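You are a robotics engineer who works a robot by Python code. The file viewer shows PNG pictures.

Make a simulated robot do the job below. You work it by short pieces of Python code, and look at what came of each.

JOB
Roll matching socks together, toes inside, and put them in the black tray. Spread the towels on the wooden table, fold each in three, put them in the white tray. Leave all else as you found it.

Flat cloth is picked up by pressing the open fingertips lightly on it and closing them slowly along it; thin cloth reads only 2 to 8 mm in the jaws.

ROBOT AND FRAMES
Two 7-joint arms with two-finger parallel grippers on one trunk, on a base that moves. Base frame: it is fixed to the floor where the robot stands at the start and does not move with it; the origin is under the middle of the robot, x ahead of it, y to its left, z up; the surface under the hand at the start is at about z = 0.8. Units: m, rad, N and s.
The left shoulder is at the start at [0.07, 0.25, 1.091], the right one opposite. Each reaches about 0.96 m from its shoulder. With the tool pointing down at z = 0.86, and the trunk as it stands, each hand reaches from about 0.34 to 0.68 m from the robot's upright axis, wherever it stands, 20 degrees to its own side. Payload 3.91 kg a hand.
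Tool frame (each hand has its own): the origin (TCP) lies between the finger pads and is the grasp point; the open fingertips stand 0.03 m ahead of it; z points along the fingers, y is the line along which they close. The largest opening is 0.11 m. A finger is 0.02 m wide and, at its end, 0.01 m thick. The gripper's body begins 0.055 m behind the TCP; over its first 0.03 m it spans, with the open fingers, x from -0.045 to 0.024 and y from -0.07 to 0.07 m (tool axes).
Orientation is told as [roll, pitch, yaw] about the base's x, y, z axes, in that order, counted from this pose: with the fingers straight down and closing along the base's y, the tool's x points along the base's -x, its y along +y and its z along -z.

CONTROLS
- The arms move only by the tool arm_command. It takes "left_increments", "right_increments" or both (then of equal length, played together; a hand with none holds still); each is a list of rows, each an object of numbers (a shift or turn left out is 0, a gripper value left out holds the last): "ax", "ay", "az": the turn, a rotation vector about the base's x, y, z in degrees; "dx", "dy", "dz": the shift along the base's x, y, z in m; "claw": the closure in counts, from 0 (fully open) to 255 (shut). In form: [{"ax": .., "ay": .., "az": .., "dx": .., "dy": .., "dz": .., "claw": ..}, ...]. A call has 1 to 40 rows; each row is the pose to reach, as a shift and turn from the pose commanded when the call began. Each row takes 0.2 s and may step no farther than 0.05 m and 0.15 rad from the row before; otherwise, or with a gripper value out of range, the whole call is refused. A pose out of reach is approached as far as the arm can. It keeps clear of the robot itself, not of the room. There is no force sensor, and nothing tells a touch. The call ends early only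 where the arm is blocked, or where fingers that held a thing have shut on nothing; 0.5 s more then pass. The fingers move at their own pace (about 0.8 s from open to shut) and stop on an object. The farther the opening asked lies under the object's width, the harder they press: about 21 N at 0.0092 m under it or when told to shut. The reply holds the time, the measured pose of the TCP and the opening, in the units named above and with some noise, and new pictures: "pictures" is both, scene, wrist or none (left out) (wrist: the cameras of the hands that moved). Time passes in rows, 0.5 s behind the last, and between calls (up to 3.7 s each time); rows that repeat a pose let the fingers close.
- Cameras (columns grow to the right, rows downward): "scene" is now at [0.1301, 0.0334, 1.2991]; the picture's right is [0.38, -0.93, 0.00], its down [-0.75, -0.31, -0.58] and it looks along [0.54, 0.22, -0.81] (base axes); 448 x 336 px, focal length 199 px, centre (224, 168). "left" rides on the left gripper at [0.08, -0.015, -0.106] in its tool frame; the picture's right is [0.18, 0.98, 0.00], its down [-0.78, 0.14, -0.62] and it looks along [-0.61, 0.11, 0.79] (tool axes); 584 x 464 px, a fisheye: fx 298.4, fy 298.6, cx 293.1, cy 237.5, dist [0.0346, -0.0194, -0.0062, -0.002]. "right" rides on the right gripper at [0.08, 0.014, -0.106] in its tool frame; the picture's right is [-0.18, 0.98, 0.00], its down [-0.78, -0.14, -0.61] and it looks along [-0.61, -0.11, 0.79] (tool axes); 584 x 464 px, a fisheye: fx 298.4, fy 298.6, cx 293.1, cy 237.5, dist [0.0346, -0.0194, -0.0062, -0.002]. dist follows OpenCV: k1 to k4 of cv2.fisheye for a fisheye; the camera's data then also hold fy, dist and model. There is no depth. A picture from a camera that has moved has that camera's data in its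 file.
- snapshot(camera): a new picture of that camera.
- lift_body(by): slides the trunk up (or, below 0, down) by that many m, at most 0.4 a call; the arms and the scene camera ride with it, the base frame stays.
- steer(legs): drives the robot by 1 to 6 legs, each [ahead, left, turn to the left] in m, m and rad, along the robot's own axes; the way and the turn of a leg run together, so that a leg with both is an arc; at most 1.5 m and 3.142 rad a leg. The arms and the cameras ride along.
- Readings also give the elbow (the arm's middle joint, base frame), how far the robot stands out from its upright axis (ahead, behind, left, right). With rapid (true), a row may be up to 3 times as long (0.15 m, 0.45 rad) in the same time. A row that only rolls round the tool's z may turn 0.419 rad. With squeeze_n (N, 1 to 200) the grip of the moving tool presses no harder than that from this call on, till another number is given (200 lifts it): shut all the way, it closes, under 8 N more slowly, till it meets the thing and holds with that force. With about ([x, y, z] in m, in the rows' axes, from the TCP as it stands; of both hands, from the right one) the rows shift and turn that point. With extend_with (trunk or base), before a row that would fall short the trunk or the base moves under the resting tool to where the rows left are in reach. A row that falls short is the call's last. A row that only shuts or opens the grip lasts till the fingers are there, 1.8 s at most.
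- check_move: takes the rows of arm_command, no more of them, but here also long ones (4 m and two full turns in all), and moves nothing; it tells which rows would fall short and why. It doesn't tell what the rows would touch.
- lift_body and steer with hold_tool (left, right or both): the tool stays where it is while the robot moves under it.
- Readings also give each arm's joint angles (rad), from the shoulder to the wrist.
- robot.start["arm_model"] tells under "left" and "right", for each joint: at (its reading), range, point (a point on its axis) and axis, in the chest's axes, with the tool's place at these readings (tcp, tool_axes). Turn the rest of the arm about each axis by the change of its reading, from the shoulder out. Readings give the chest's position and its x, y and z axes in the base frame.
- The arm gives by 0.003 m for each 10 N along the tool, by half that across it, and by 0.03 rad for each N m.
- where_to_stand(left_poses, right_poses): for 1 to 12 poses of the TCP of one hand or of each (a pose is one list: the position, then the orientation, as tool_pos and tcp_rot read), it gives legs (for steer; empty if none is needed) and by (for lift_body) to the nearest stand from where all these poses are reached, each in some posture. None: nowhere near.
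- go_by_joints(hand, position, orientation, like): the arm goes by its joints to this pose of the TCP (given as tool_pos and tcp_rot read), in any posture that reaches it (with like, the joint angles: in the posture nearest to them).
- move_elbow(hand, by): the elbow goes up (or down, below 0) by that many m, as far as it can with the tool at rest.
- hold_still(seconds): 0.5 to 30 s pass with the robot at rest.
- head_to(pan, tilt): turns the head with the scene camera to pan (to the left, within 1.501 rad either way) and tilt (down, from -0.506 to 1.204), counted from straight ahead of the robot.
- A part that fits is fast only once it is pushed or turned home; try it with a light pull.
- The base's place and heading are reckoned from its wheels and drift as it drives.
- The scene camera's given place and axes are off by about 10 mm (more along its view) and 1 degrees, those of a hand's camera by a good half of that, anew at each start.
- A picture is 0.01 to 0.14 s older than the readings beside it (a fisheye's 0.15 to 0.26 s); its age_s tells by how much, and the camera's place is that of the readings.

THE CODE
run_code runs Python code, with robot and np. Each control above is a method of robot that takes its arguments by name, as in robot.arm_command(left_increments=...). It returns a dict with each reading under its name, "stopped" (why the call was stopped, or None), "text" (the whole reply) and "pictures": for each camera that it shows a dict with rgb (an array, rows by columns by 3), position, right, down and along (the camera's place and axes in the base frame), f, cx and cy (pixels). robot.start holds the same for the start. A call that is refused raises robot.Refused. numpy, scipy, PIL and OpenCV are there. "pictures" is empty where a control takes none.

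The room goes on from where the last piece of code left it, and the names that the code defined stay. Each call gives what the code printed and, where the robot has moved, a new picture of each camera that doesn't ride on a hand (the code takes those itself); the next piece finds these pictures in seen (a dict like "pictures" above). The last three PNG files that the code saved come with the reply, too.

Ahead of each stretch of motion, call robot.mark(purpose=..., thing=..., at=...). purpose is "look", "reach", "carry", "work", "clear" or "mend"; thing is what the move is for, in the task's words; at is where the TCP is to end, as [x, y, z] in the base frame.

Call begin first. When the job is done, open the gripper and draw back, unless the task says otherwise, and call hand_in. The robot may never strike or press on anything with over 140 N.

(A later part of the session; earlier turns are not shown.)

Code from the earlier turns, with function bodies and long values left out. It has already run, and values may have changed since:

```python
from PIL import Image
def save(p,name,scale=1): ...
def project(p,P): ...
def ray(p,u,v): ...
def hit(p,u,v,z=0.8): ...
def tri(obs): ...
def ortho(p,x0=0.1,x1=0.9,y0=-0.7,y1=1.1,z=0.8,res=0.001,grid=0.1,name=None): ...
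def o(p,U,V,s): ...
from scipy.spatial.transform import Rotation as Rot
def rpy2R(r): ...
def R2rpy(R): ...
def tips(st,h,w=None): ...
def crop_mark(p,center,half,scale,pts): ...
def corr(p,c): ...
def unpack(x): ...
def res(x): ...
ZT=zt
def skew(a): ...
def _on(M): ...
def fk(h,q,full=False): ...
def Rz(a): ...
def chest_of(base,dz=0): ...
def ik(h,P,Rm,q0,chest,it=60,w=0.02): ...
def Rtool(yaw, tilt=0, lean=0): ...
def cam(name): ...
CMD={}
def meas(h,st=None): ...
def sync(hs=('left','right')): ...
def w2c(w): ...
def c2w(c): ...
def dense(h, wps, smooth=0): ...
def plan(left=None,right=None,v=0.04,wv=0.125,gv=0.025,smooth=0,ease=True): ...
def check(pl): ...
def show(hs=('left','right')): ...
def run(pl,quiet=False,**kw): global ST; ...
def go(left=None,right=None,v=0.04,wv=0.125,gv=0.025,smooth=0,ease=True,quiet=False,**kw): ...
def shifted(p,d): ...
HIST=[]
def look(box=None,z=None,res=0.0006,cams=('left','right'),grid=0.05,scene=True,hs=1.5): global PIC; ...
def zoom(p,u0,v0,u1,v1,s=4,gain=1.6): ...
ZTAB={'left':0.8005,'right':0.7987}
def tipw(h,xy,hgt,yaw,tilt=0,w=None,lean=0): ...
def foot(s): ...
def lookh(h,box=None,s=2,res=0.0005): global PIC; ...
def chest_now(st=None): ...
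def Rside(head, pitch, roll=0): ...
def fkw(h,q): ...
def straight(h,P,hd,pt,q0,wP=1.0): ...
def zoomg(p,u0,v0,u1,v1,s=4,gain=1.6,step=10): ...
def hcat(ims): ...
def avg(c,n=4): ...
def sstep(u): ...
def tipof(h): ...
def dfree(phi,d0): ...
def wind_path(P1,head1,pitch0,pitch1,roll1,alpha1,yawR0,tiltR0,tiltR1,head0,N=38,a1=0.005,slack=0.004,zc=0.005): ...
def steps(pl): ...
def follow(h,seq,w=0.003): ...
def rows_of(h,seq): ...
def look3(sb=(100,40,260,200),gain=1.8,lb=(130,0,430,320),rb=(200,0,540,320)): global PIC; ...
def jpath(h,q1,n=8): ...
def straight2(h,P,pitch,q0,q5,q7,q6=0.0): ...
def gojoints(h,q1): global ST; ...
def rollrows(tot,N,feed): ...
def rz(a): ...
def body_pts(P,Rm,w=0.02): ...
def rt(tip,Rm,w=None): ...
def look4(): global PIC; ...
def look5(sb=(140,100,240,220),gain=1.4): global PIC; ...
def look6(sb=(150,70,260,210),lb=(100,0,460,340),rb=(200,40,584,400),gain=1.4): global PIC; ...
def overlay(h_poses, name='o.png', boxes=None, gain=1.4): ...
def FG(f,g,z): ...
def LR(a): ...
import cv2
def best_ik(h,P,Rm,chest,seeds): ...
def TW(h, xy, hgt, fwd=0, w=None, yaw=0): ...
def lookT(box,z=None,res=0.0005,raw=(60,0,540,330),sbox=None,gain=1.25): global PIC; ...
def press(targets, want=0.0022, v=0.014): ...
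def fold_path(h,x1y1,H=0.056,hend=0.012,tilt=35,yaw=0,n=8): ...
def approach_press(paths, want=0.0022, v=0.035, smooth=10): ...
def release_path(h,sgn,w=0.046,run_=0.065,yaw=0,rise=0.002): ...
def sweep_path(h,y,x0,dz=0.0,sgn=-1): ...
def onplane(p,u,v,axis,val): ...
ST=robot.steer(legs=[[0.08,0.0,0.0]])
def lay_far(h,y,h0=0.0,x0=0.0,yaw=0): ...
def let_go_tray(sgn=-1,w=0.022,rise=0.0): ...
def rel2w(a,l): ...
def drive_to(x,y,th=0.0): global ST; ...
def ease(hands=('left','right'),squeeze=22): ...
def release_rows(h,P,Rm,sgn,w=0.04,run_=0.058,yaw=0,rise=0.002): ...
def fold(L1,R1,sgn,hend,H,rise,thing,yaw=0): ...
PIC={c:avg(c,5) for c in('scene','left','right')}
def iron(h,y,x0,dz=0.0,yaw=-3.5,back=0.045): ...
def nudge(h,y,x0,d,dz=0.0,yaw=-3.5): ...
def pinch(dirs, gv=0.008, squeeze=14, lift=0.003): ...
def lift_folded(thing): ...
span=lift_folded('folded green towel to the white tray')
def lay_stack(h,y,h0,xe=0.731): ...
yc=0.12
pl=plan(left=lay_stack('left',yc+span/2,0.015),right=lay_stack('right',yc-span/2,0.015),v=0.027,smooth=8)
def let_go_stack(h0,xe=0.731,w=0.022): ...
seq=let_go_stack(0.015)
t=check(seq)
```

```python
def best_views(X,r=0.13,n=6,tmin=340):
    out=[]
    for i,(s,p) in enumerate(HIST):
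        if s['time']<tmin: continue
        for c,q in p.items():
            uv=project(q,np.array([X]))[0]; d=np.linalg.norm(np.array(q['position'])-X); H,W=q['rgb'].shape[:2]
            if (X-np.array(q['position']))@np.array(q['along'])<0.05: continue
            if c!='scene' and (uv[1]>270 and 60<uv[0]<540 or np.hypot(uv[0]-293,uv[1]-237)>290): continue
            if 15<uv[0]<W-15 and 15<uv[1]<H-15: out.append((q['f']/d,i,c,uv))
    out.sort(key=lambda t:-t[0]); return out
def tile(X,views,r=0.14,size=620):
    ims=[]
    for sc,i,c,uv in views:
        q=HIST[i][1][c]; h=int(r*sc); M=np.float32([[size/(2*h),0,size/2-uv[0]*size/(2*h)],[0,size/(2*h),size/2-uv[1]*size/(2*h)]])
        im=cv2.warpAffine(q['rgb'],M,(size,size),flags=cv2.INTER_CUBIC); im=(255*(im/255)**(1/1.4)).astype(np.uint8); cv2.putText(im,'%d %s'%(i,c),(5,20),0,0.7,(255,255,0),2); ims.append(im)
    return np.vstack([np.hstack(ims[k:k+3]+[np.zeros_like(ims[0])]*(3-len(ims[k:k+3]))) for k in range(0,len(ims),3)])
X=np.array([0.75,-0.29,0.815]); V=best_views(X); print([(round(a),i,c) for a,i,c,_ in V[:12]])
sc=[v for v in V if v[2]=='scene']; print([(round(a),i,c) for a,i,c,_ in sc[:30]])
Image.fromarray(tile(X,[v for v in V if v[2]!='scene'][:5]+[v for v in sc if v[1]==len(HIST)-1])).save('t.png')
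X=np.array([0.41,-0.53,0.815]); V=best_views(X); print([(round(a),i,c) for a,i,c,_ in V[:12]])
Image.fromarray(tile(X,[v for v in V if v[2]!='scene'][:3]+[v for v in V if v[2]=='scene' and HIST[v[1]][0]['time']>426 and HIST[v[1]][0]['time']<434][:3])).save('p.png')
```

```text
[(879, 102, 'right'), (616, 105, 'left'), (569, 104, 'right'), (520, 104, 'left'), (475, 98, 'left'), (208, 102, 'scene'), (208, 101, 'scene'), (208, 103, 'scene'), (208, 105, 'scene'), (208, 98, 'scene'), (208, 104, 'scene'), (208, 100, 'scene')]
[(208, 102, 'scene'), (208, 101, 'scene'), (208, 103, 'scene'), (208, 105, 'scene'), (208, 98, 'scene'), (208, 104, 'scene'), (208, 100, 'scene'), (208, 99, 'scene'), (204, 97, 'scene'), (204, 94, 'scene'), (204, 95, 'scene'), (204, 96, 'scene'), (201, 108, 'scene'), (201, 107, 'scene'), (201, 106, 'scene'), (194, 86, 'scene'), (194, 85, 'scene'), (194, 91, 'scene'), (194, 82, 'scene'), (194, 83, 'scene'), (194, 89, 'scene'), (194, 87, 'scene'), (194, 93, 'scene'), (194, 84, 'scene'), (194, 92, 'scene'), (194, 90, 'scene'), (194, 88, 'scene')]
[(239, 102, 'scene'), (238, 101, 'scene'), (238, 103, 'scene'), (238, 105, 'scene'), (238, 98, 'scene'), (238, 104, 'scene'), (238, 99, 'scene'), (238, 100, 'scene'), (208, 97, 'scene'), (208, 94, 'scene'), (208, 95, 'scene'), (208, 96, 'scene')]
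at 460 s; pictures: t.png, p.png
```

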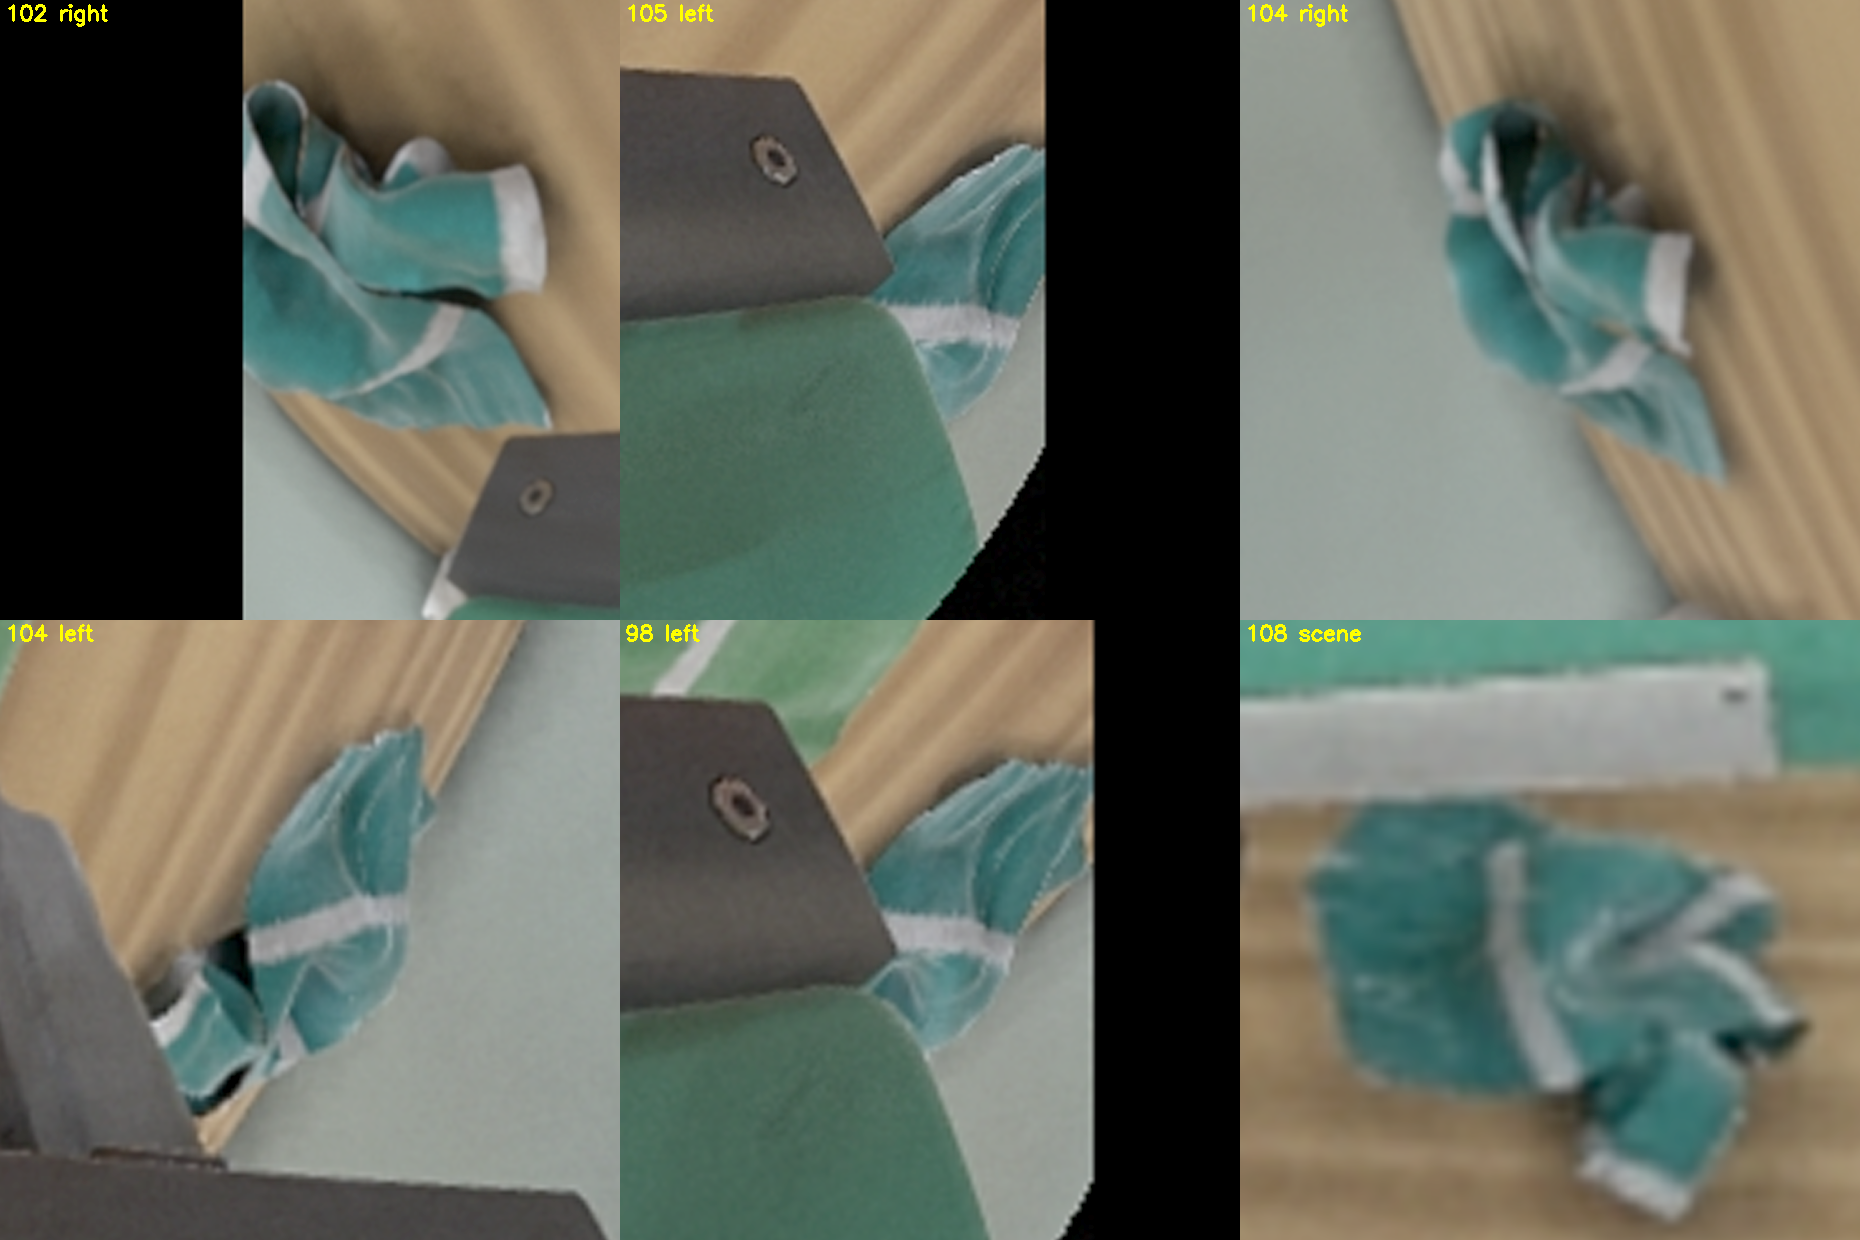

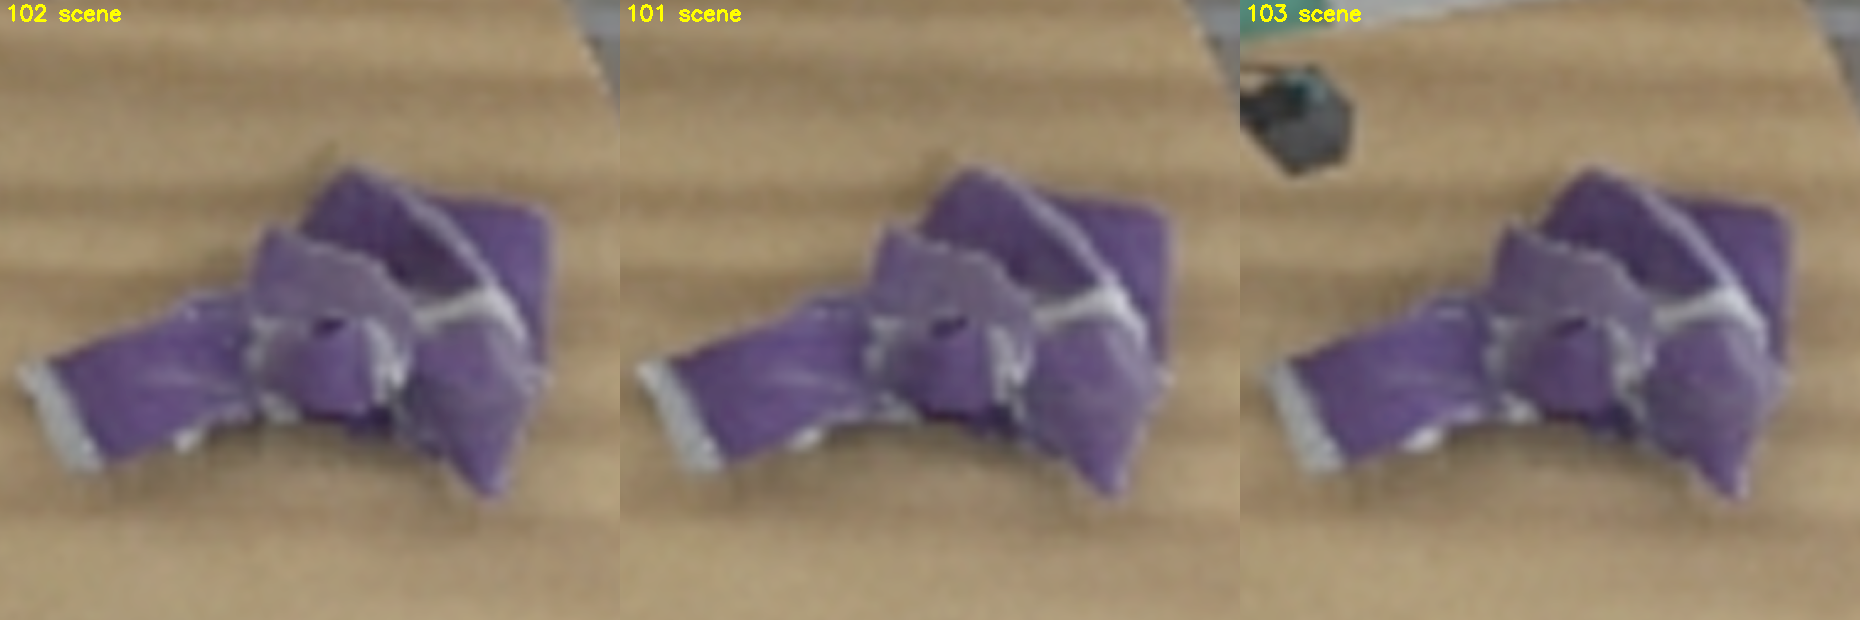

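```python
import inspect
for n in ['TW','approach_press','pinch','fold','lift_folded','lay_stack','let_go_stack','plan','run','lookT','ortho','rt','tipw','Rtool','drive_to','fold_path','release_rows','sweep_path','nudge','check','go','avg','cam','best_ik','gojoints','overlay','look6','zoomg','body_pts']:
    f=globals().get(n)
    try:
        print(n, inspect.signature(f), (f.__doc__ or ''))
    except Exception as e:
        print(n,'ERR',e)
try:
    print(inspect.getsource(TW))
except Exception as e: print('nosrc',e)
show()
```

```text
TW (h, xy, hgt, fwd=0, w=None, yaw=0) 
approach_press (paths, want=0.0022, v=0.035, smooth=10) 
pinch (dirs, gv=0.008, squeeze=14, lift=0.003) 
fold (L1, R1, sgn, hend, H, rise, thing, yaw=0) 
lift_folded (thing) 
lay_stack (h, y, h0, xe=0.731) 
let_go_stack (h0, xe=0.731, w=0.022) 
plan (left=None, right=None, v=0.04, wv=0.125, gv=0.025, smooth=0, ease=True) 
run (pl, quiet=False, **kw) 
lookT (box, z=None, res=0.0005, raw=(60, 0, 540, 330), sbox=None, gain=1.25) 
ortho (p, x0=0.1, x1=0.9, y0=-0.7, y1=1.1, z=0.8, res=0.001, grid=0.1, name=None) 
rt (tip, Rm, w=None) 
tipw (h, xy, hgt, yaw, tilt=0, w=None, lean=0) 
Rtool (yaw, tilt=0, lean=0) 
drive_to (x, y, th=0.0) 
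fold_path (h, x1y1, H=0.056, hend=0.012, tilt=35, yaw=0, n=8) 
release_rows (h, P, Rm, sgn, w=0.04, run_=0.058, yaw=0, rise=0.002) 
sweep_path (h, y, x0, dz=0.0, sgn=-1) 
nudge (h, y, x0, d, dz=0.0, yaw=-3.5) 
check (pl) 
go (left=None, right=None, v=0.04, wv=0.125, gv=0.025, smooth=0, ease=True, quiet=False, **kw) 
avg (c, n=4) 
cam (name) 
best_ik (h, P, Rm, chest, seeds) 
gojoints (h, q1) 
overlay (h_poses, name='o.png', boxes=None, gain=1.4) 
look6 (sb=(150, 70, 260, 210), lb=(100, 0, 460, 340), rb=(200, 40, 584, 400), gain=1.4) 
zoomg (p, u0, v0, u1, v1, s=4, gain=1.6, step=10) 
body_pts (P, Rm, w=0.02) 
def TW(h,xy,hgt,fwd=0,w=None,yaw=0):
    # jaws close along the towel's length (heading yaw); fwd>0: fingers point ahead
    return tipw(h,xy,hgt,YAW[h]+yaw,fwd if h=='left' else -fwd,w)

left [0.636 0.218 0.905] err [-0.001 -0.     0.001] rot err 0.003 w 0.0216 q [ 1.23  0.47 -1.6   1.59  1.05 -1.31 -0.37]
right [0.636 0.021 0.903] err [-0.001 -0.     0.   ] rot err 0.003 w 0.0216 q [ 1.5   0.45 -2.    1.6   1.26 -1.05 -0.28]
at 460 s; pictures: none, as the robot has not moved
```

```python
PIC={c:avg(c,4) for c in('scene','left','right')}
Image.fromarray(zoomg(PIC['scene'],0,0,448,336,3,1.2,20)).save('s.png')
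Image.fromarray(hcat([zoomg(PIC[c],0,0,584,464,1,1.2,40) for c in('left','right')])).save('h.png')
_=ortho(PIC['scene'],0.15,0.92,-0.75,0.4,z=ZT,res=0.001,grid=0.1,name='o.png')
print(ZTAB)
```

```text
{'left': 0.8005, 'right': 0.7987}
at 460 s; pictures: s.png, h.png, o.png
```

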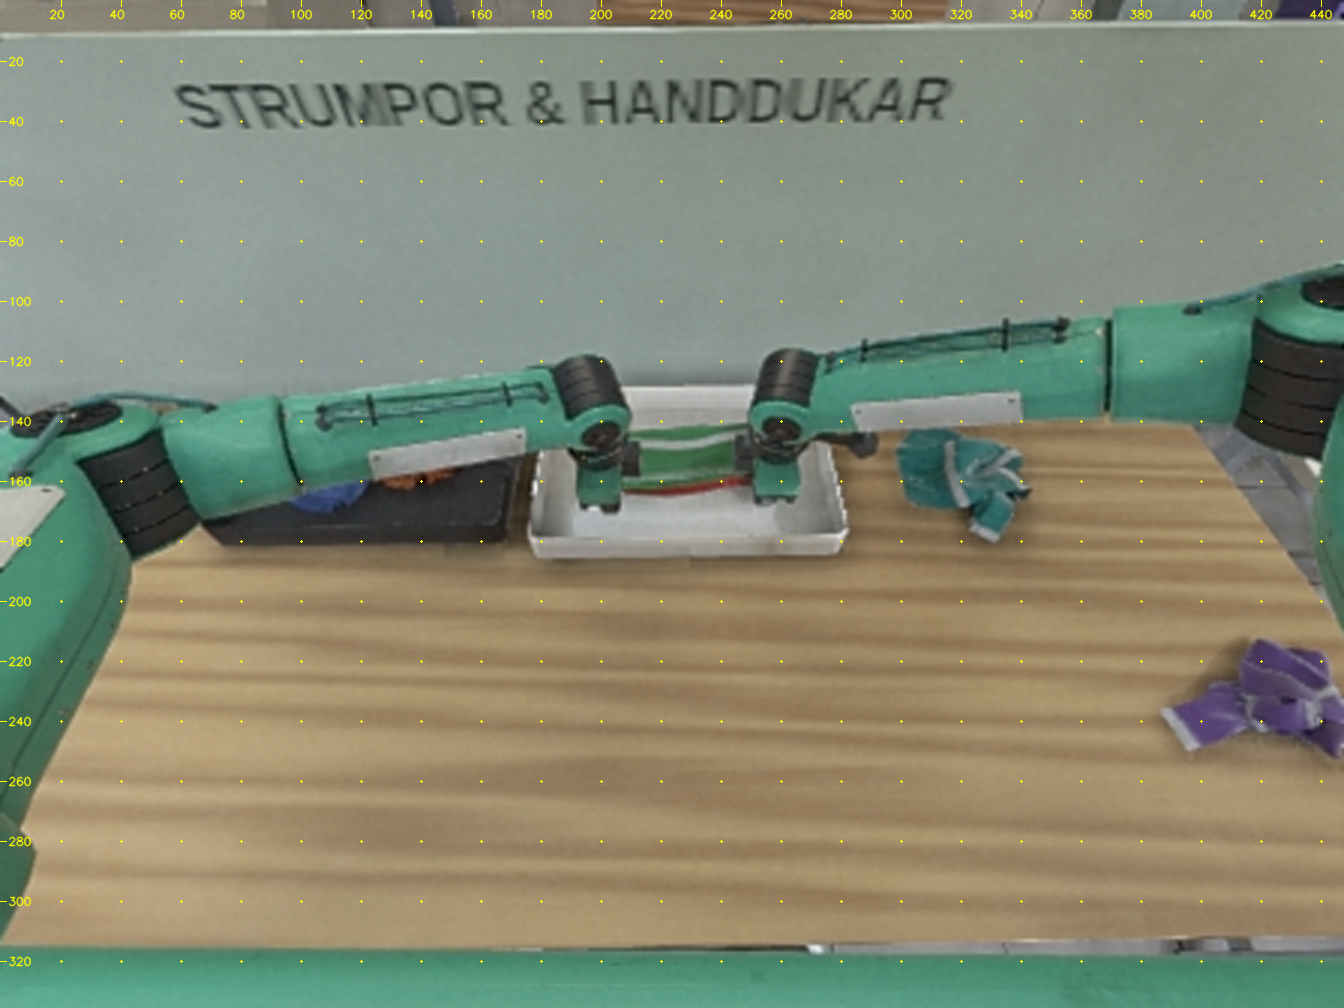

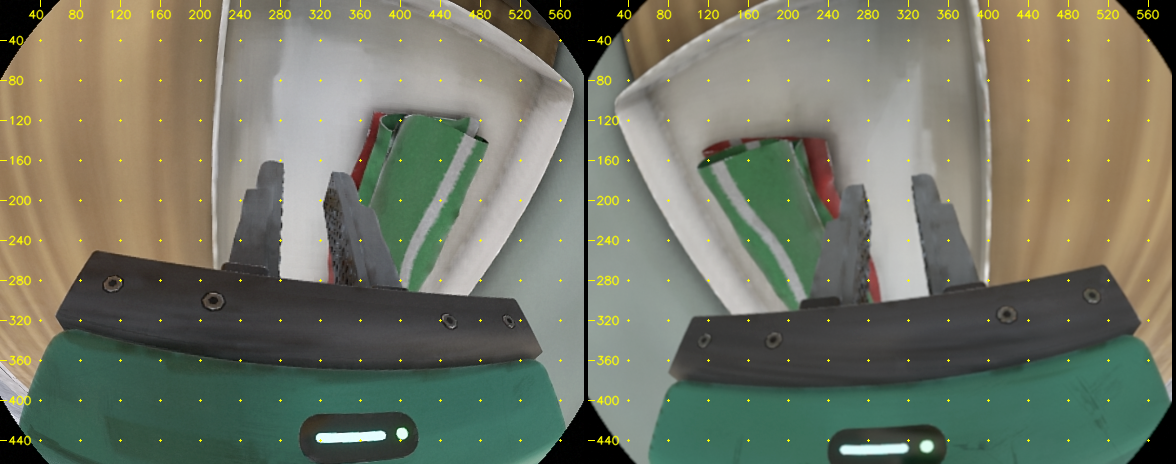

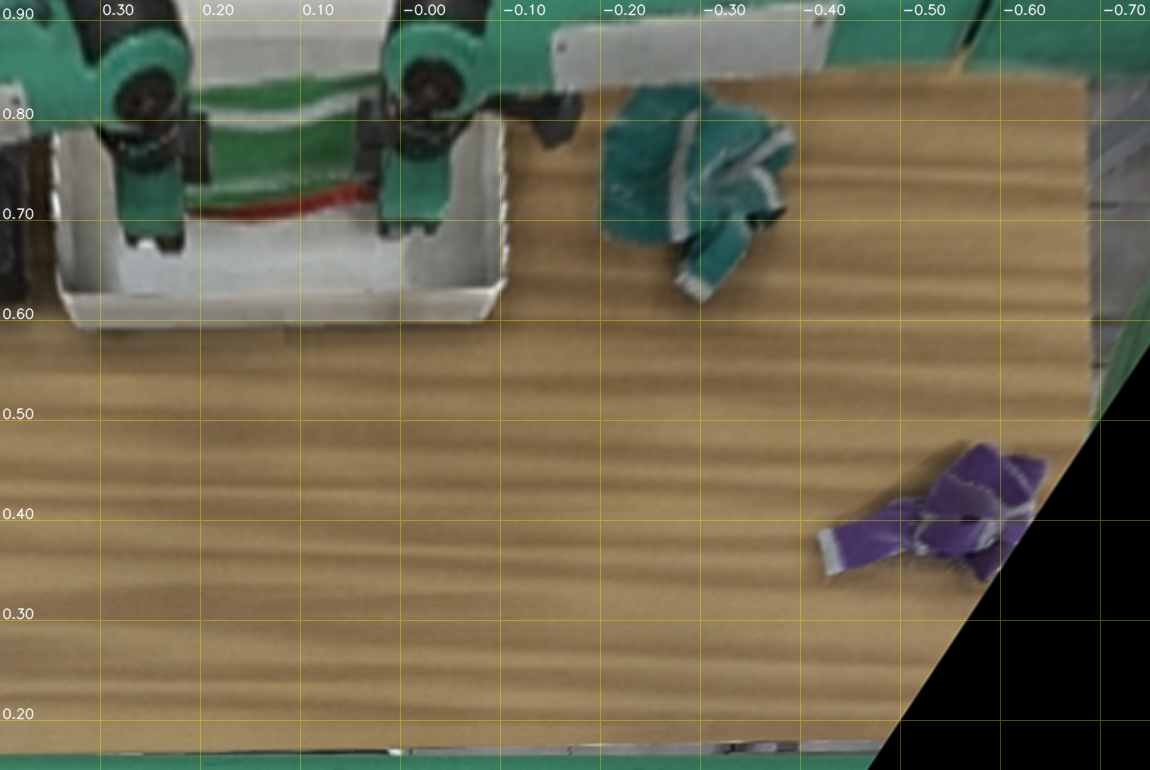

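```python
b=ST['robot x, y, heading']
pl=plan(left=[TW('left',(0.70,b[1]+0.095),0.115,24,0.04)],right=[TW('right',(0.70,b[1]-0.135),0.115,24,0.04)],v=0.03)
print(check(pl)[:200])
robot.mark(purpose='reach',thing='teal towel',at=[0.69,-0.39,0.94])
run(pl)
drive_to(0.015,-0.26)
show()
lookT((0.58,0.9,-0.45,-0.13),z=ZT+0.01,raw=(0,0,584,400))
Image.fromarray(zoomg(PIC['scene'],150,100,310,220,8,1.3,10)).save('s.png')
```

```text
every row is in reach
left [0.687 0.225 0.944] err [-0.    -0.001  0.001] rot err 0.008 w 0.0397 q [ 1.27  0.48 -1.59  1.57  0.9  -1.25 -0.36]
right [ 0.688 -0.005  0.94 ] err [-0.    -0.001 -0.001] rot err 0.004 w 0.0397 q [ 1.55  0.5  -2.    1.6   1.08 -0.99 -0.23]
steer None [0.0072, -0.2623, -0.016]
left [ 0.686 -0.179  0.943] err [0. 0. 0.] rot err 0.000 w 0.0397 q [ 1.27  0.48 -1.59  1.57  0.9  -1.25 -0.36]
right [ 0.683 -0.409  0.941] err [0. 0. 0.] rot err 0.000 w 0.0397 q [ 1.55  0.5  -2.    1.6   1.08 -0.98 -0.23]
at 465 s; pictures: scene, o.png, s.png
```

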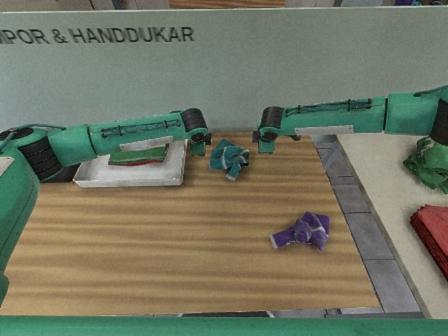

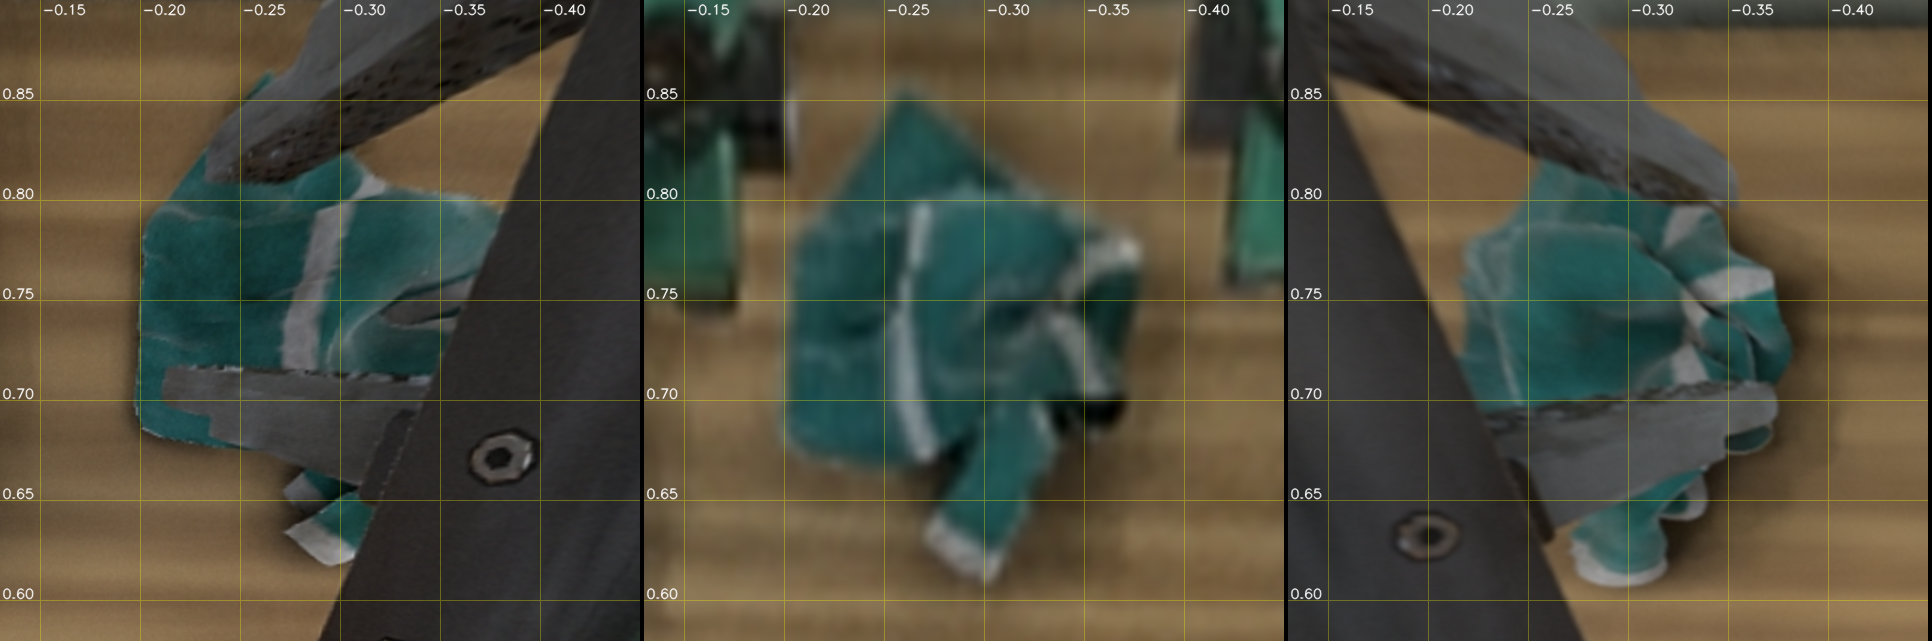

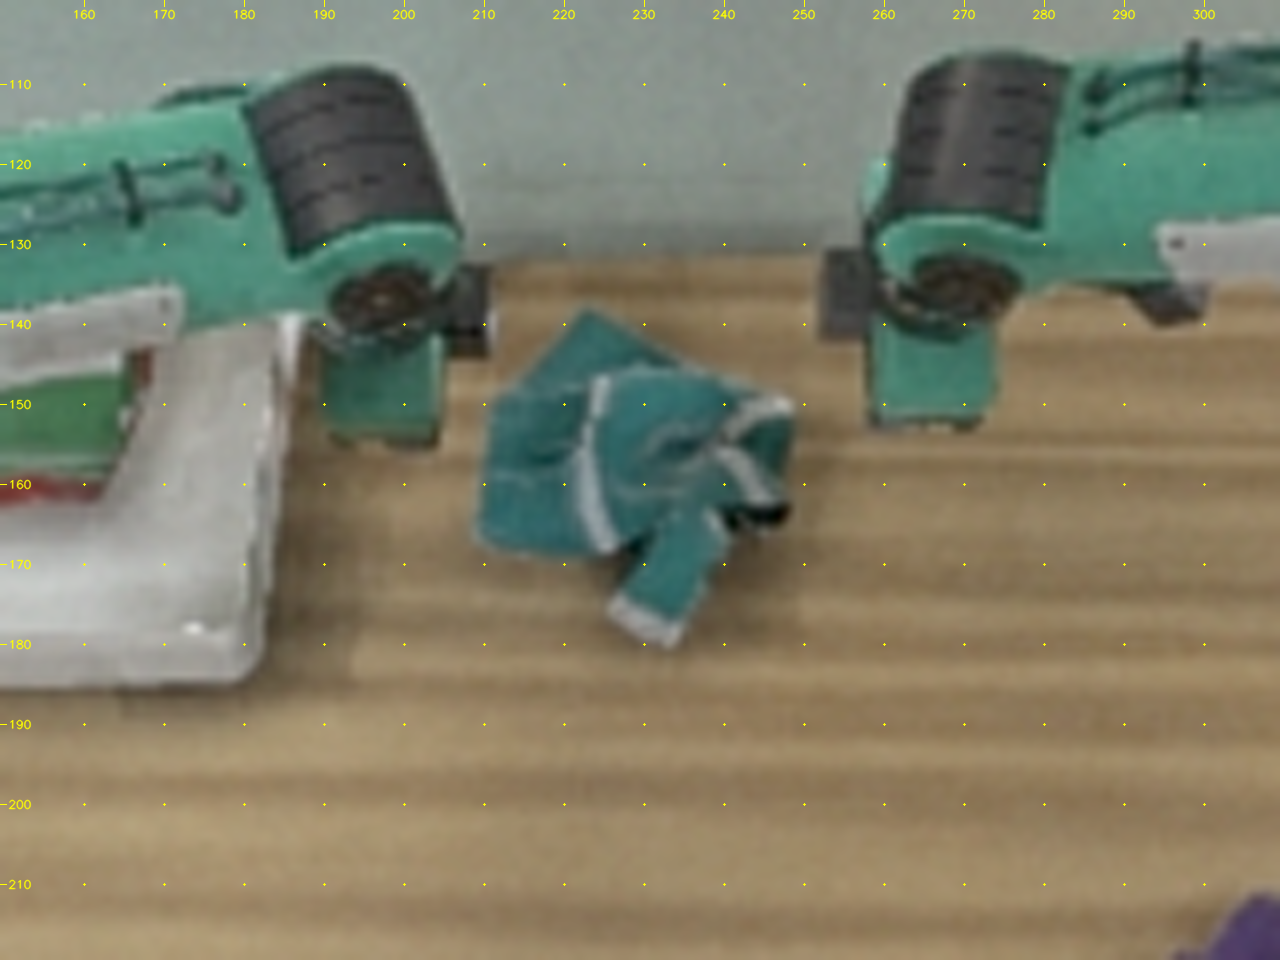

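```python
PIC={c:avg(c,5) for c in('scene','left','right')}
Image.fromarray(zoomg(PIC['left'],160,110,440,320,6,1.7,20)).save('l.png')
Image.fromarray(zoomg(PIC['right'],160,120,440,330,6,1.7,20)).save('r.png')
```

```text
at 465 s; pictures: l.png, r.png
```

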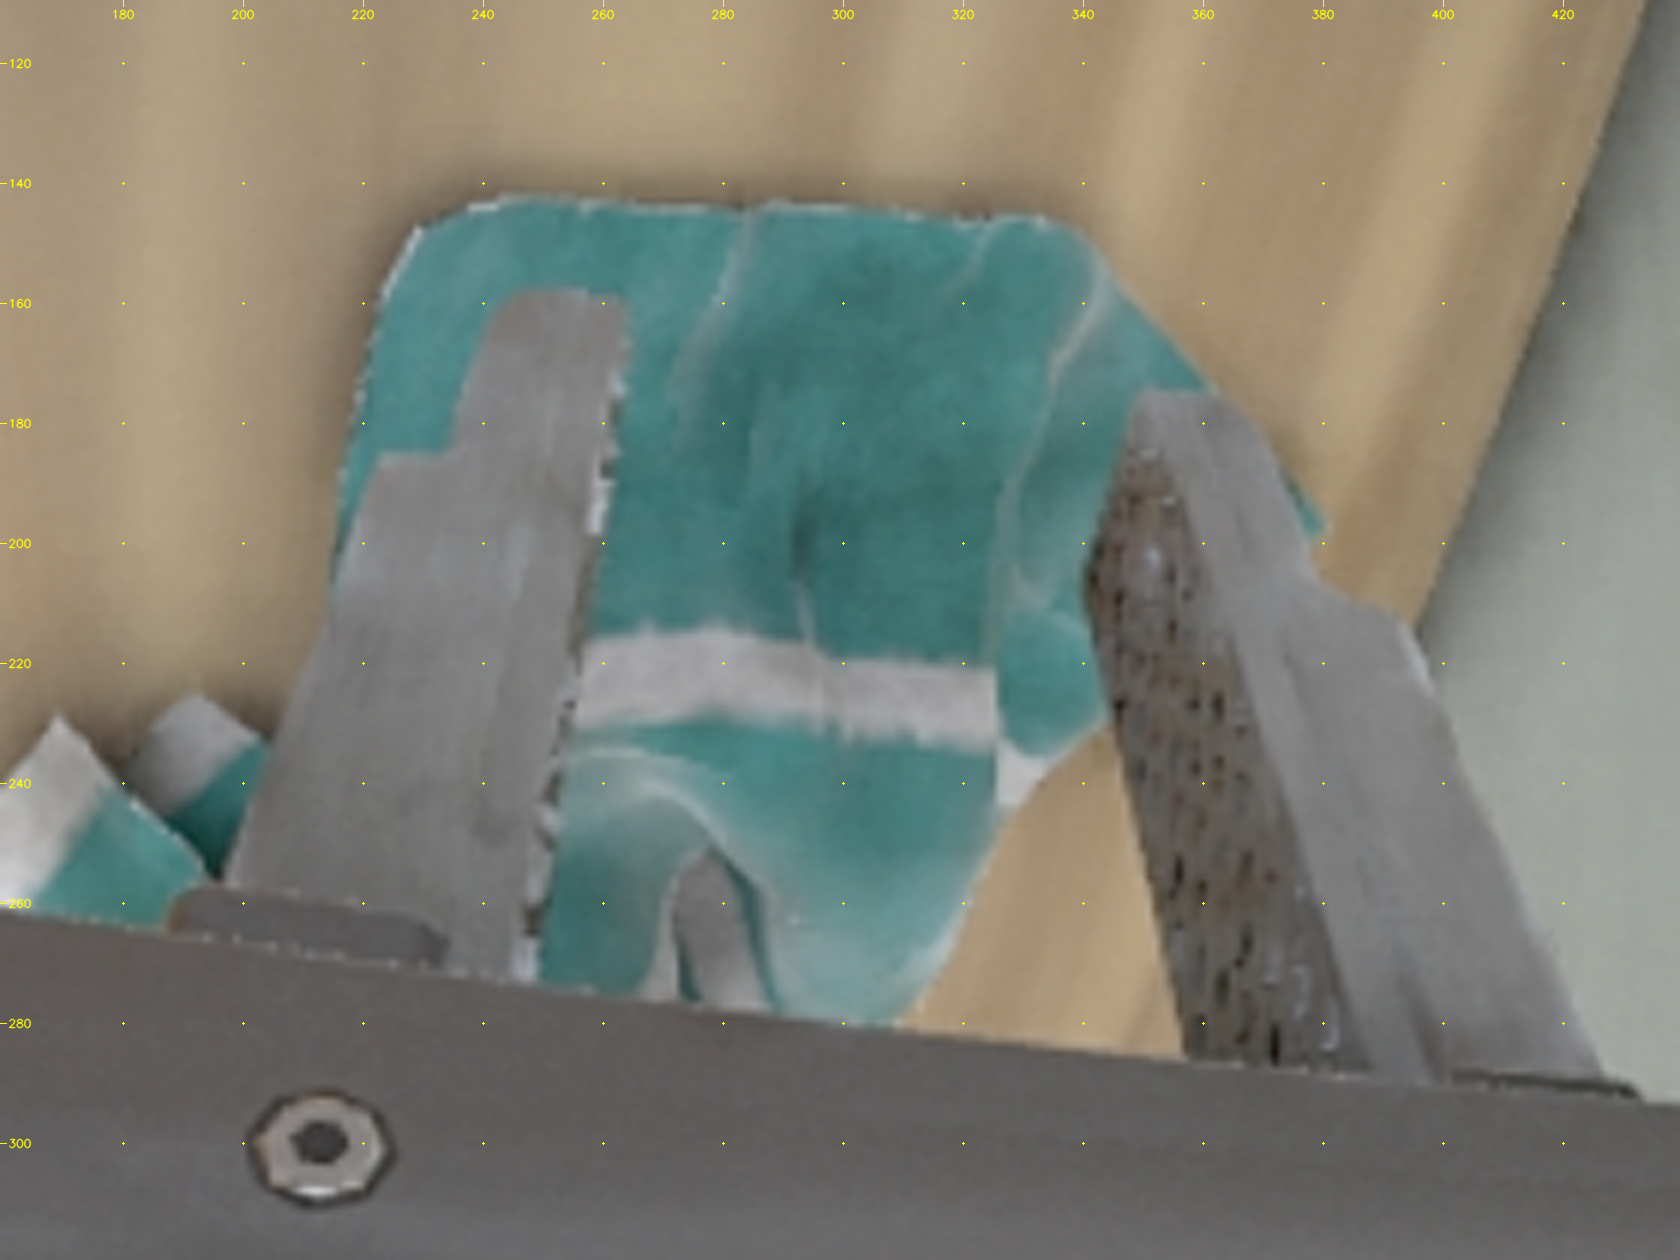

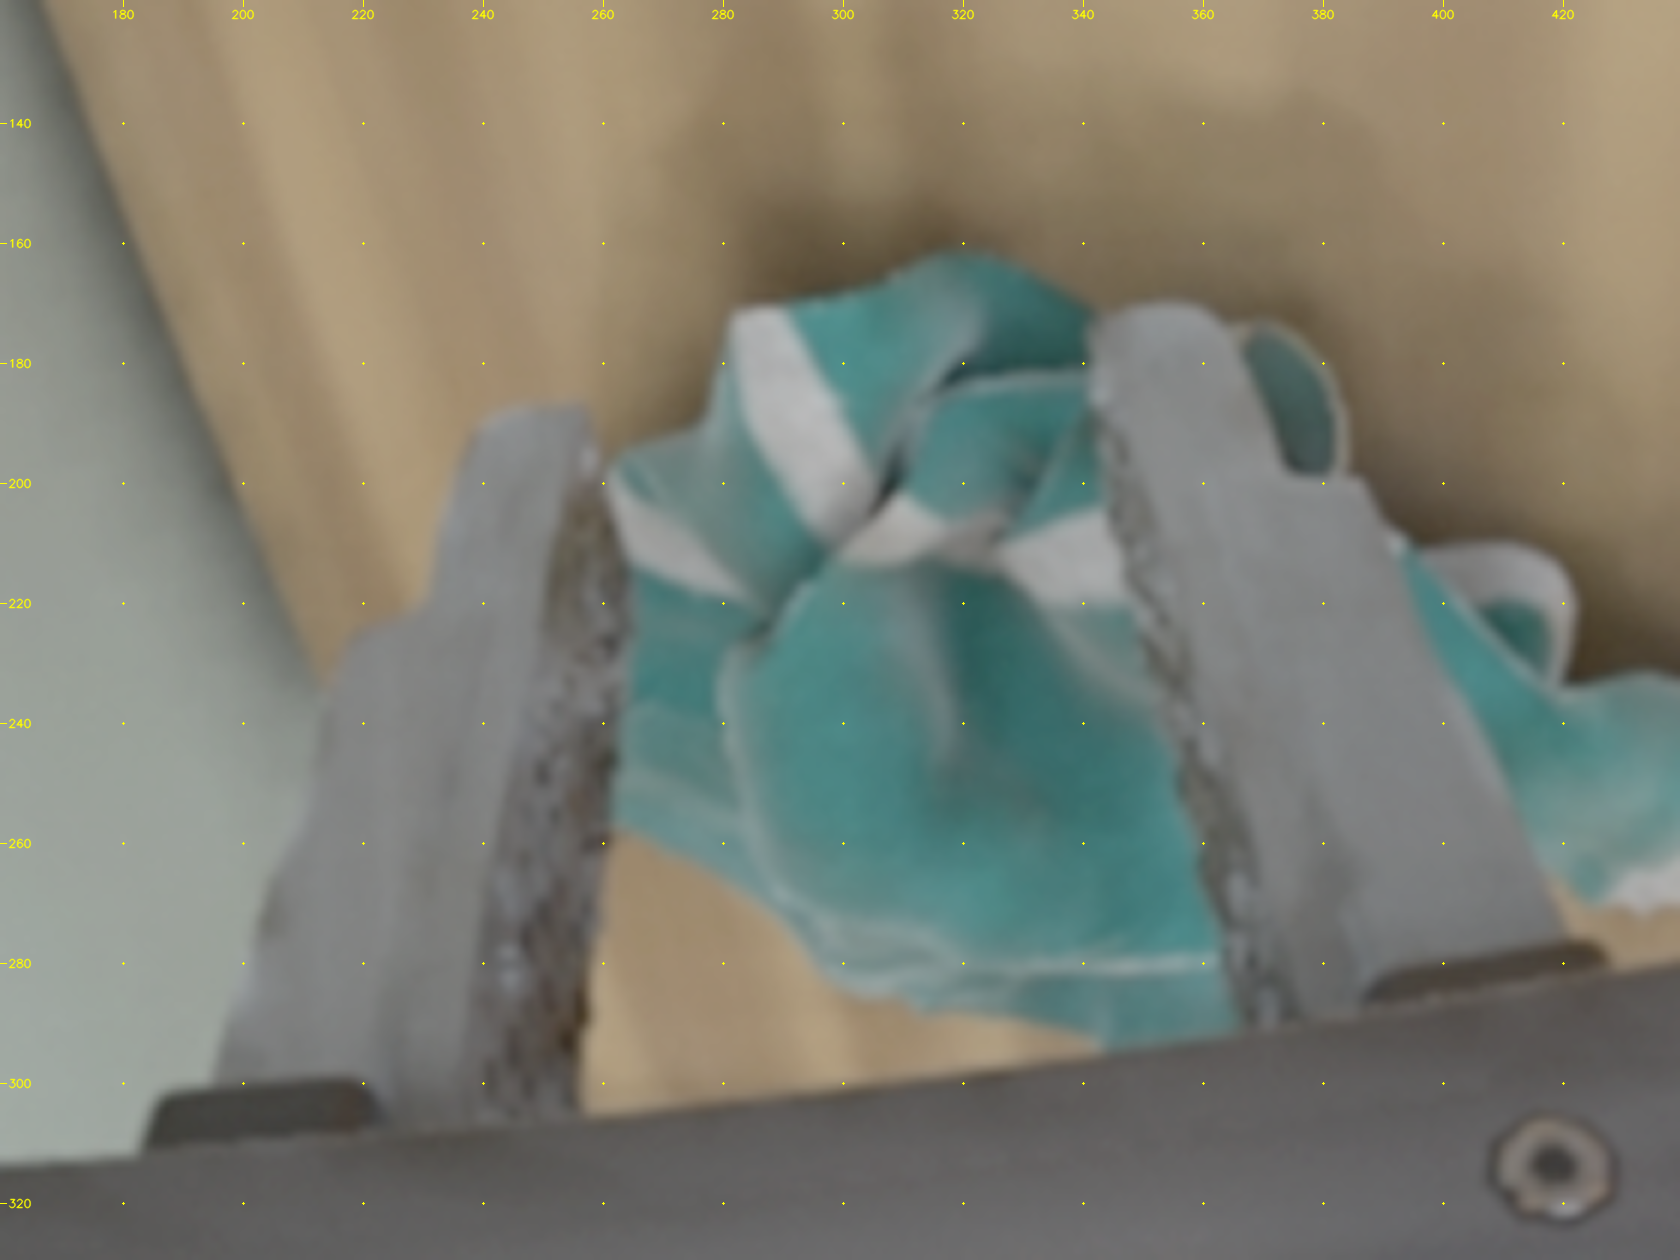

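```python
Image.fromarray(hcat([zoomg(PIC['left'],120,200,230,300,7,1.9,10),zoomg(PIC['right'],370,190,490,290,7,1.9,10)])).save('l.png')
S=avg('scene',10)
Image.fromarray(zoomg(S,205,135,255,185,20,1.5,5)).save('r.png')
for n,o in (('A',[(PIC['left'],169,228.5),(S,225.3,175.7)]),):
    print(n,tri(o))
for z in (0.803,0.81,0.82,0.83,0.84):
    for n,uv in (('A',(169,228.5)),('B',(192,225))):
        X=hit(PIC['left'],*uv,z); print(n,X.round(3),project(S,X).round(1),project(PIC['right'],X).round(1))
```

```text
A (array([ 0.633, -0.27 ,  0.814]), [0.0008961775687093537, 0.0008961775687091474])
A [ 0.634 -0.279  0.803] [227.5 176.8] [424.8 257.3]
B [ 0.656 -0.279  0.803] [227.4 172.6] [403.5 255.1]
A [ 0.634 -0.274  0.81 ] [226.3 175.9] [423.9 266.1]
B [ 0.655 -0.273  0.81 ] [226.1 171.8] [403.1 263.8]
A [ 0.634 -0.266  0.82 ] [224.5 174.6] [422.4 278.7]
B [ 0.654 -0.266  0.82 ] [224.4 170.7] [402.5 276.3]
A [ 0.634 -0.259  0.83 ] [222.7 173.2] [420.8 291.5]
B [ 0.653 -0.259  0.83 ] [222.6 169.5] [401.7 289. ]
A [ 0.634 -0.251  0.84 ] [220.8 171.8] [419.  304.3]
B [ 0.652 -0.251  0.84 ] [220.7 168.3] [400.8 301.8]
at 465 s; pictures: l.png, r.png
```

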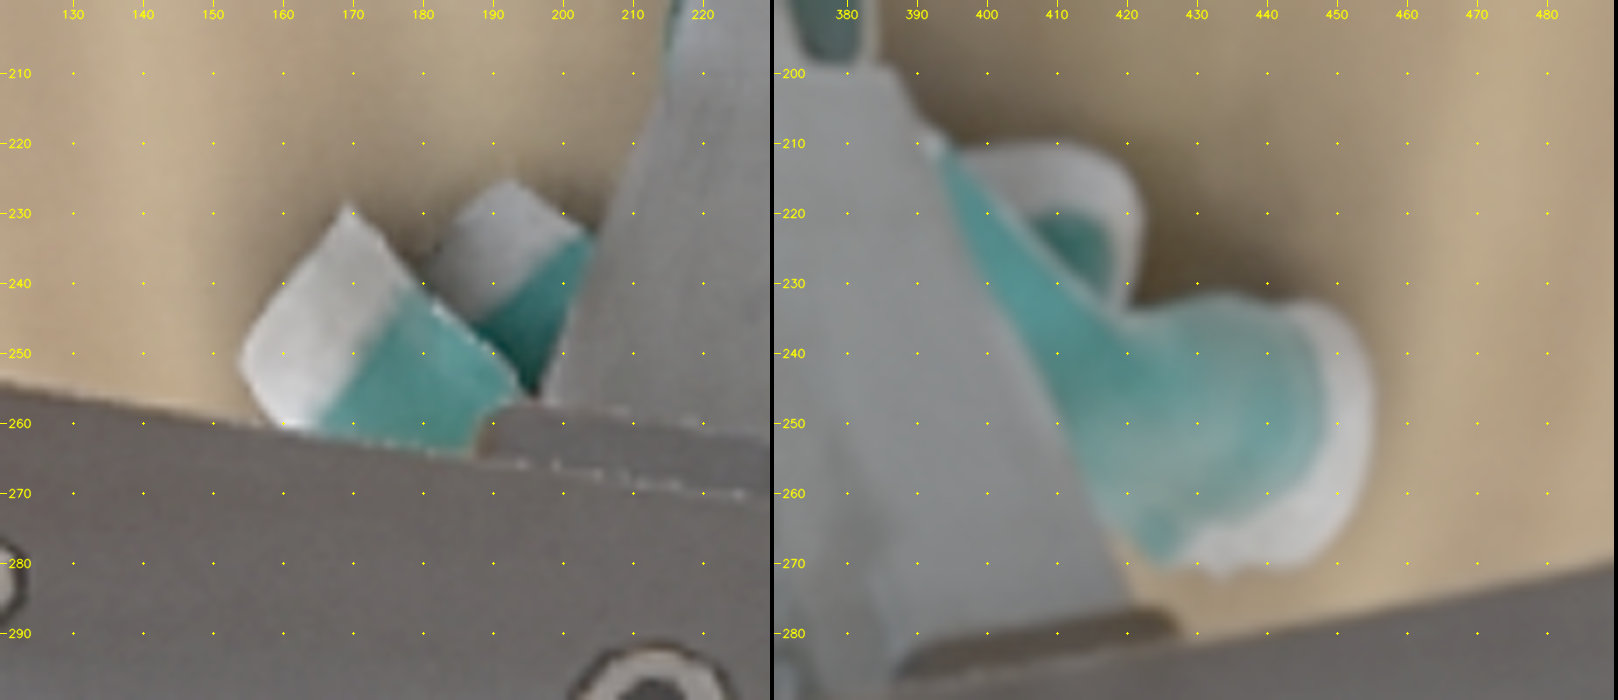

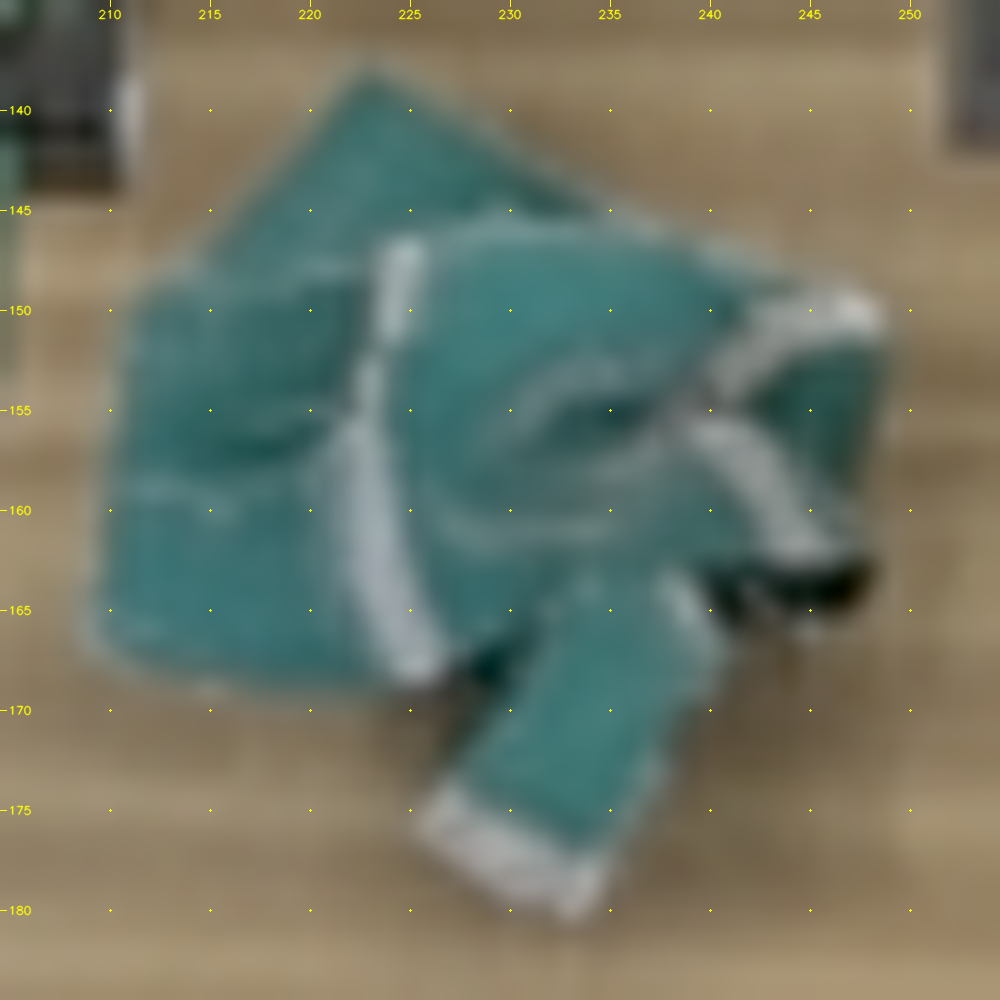

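```python
def TR(h,xy,hgt,fwd,roll,w,yaw):
    P,Rm,_=TW(h,xy,hgt,fwd,w,yaw); tip=P+0.03*Rm[:,2]
    Rm=Rm@Rot.from_euler('z',roll,degrees=True).as_matrix()
    return (tip-0.03*Rm[:,2],Rm,w)
for r in(-12,12): print(r,TR('left',(0.6,-0.25),0.03,45,r,0.03,-32)[1].round(2).tolist())
A=np.array([0.634,-0.271]); fwv=np.array([np.cos(np.radians(-32)),np.sin(np.radians(-32))]); lfv=np.array([-fwv[1],fwv[0]])
G=A-lfv*0.011
ROLL=12 if TR('left',(0.6,-0.25),0.03,45,12,0.03,-32)[1][2,0]<0 else -12
W=[TR('left',(0.62,-0.21),0.09,35,ROLL/2,0.034,-18),TR('left',G-fwv*0.03,0.036,45,ROLL,0.03,-32)]
pl=plan(left=W,v=0.035,smooth=10); print(check(pl)[:300])
fin=TR('left',G+fwv*0.02,0.012,45,ROLL,0.0,-32)
print(check(plan(left=W+[fin]))[:300])
print({k:v.round(3).tolist() for k,v in body_pts(*fin).items()})
```

```text
-12 [[0.39, 0.7, 0.6], [0.91, -0.19, -0.37], [-0.15, 0.69, -0.71]]
12 [[0.64, 0.48, 0.6], [0.75, -0.54, -0.37], [0.15, 0.69, -0.71]]
every row is in reach
every row is in reach
{'body+-0.07': [0.555, -0.224, 0.821], 'body++0.07': [0.652, -0.251, 0.917], 'body--0.07': [0.528, -0.287, 0.831], 'body-+0.07': [0.625, -0.313, 0.928], 'tip-0.01-1': [0.634, -0.298, 0.807], 'tip-0.01+1': [0.648, -0.302, 0.821], 'tip+0.01-1': [0.642, -0.28, 0.804], 'tip+0.01+1': [0.656, -0.284, 0.818], 'cam': [0.595, -0.161, 0.899], 'wrist': [0.513, -0.208, 0.968]}
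at 465 s; pictures: scene
```

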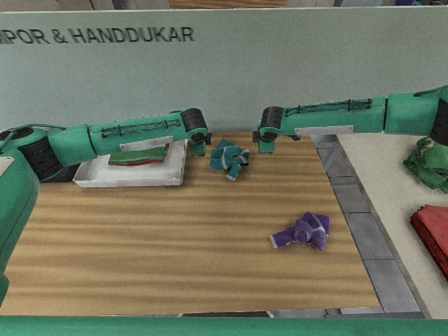

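```python
robot.mark(purpose='reach',thing='teal towel',at=[0.625,-0.273,0.835])
run(pl)
PIC={c:avg(c,4) for c in('scene','left','right')}; HIST.append((ST,PIC))
Image.fromarray(zoomg(PIC['left'],200,80,480,300,6,1.7,20)).save('l.png')
Image.fromarray(zoomg(PIC['right'],360,180,560,320,7,1.7,20)).save('r.png')
print(project(PIC['left'],np.array([0.634,-0.271,0.813])),project(PIC['left'],np.array([0.617,-0.284,0.825])))
```

```text
left [ 0.585 -0.253  0.858] err [0.    0.001 0.   ] rot err 0.004 w 0.0319 q [ 1.    0.53 -1.68  1.79  0.24 -0.88 -0.18]
[315.93  141.998] [308.648 182.161]
at 467 s; pictures: scene, l.png, r.png
```

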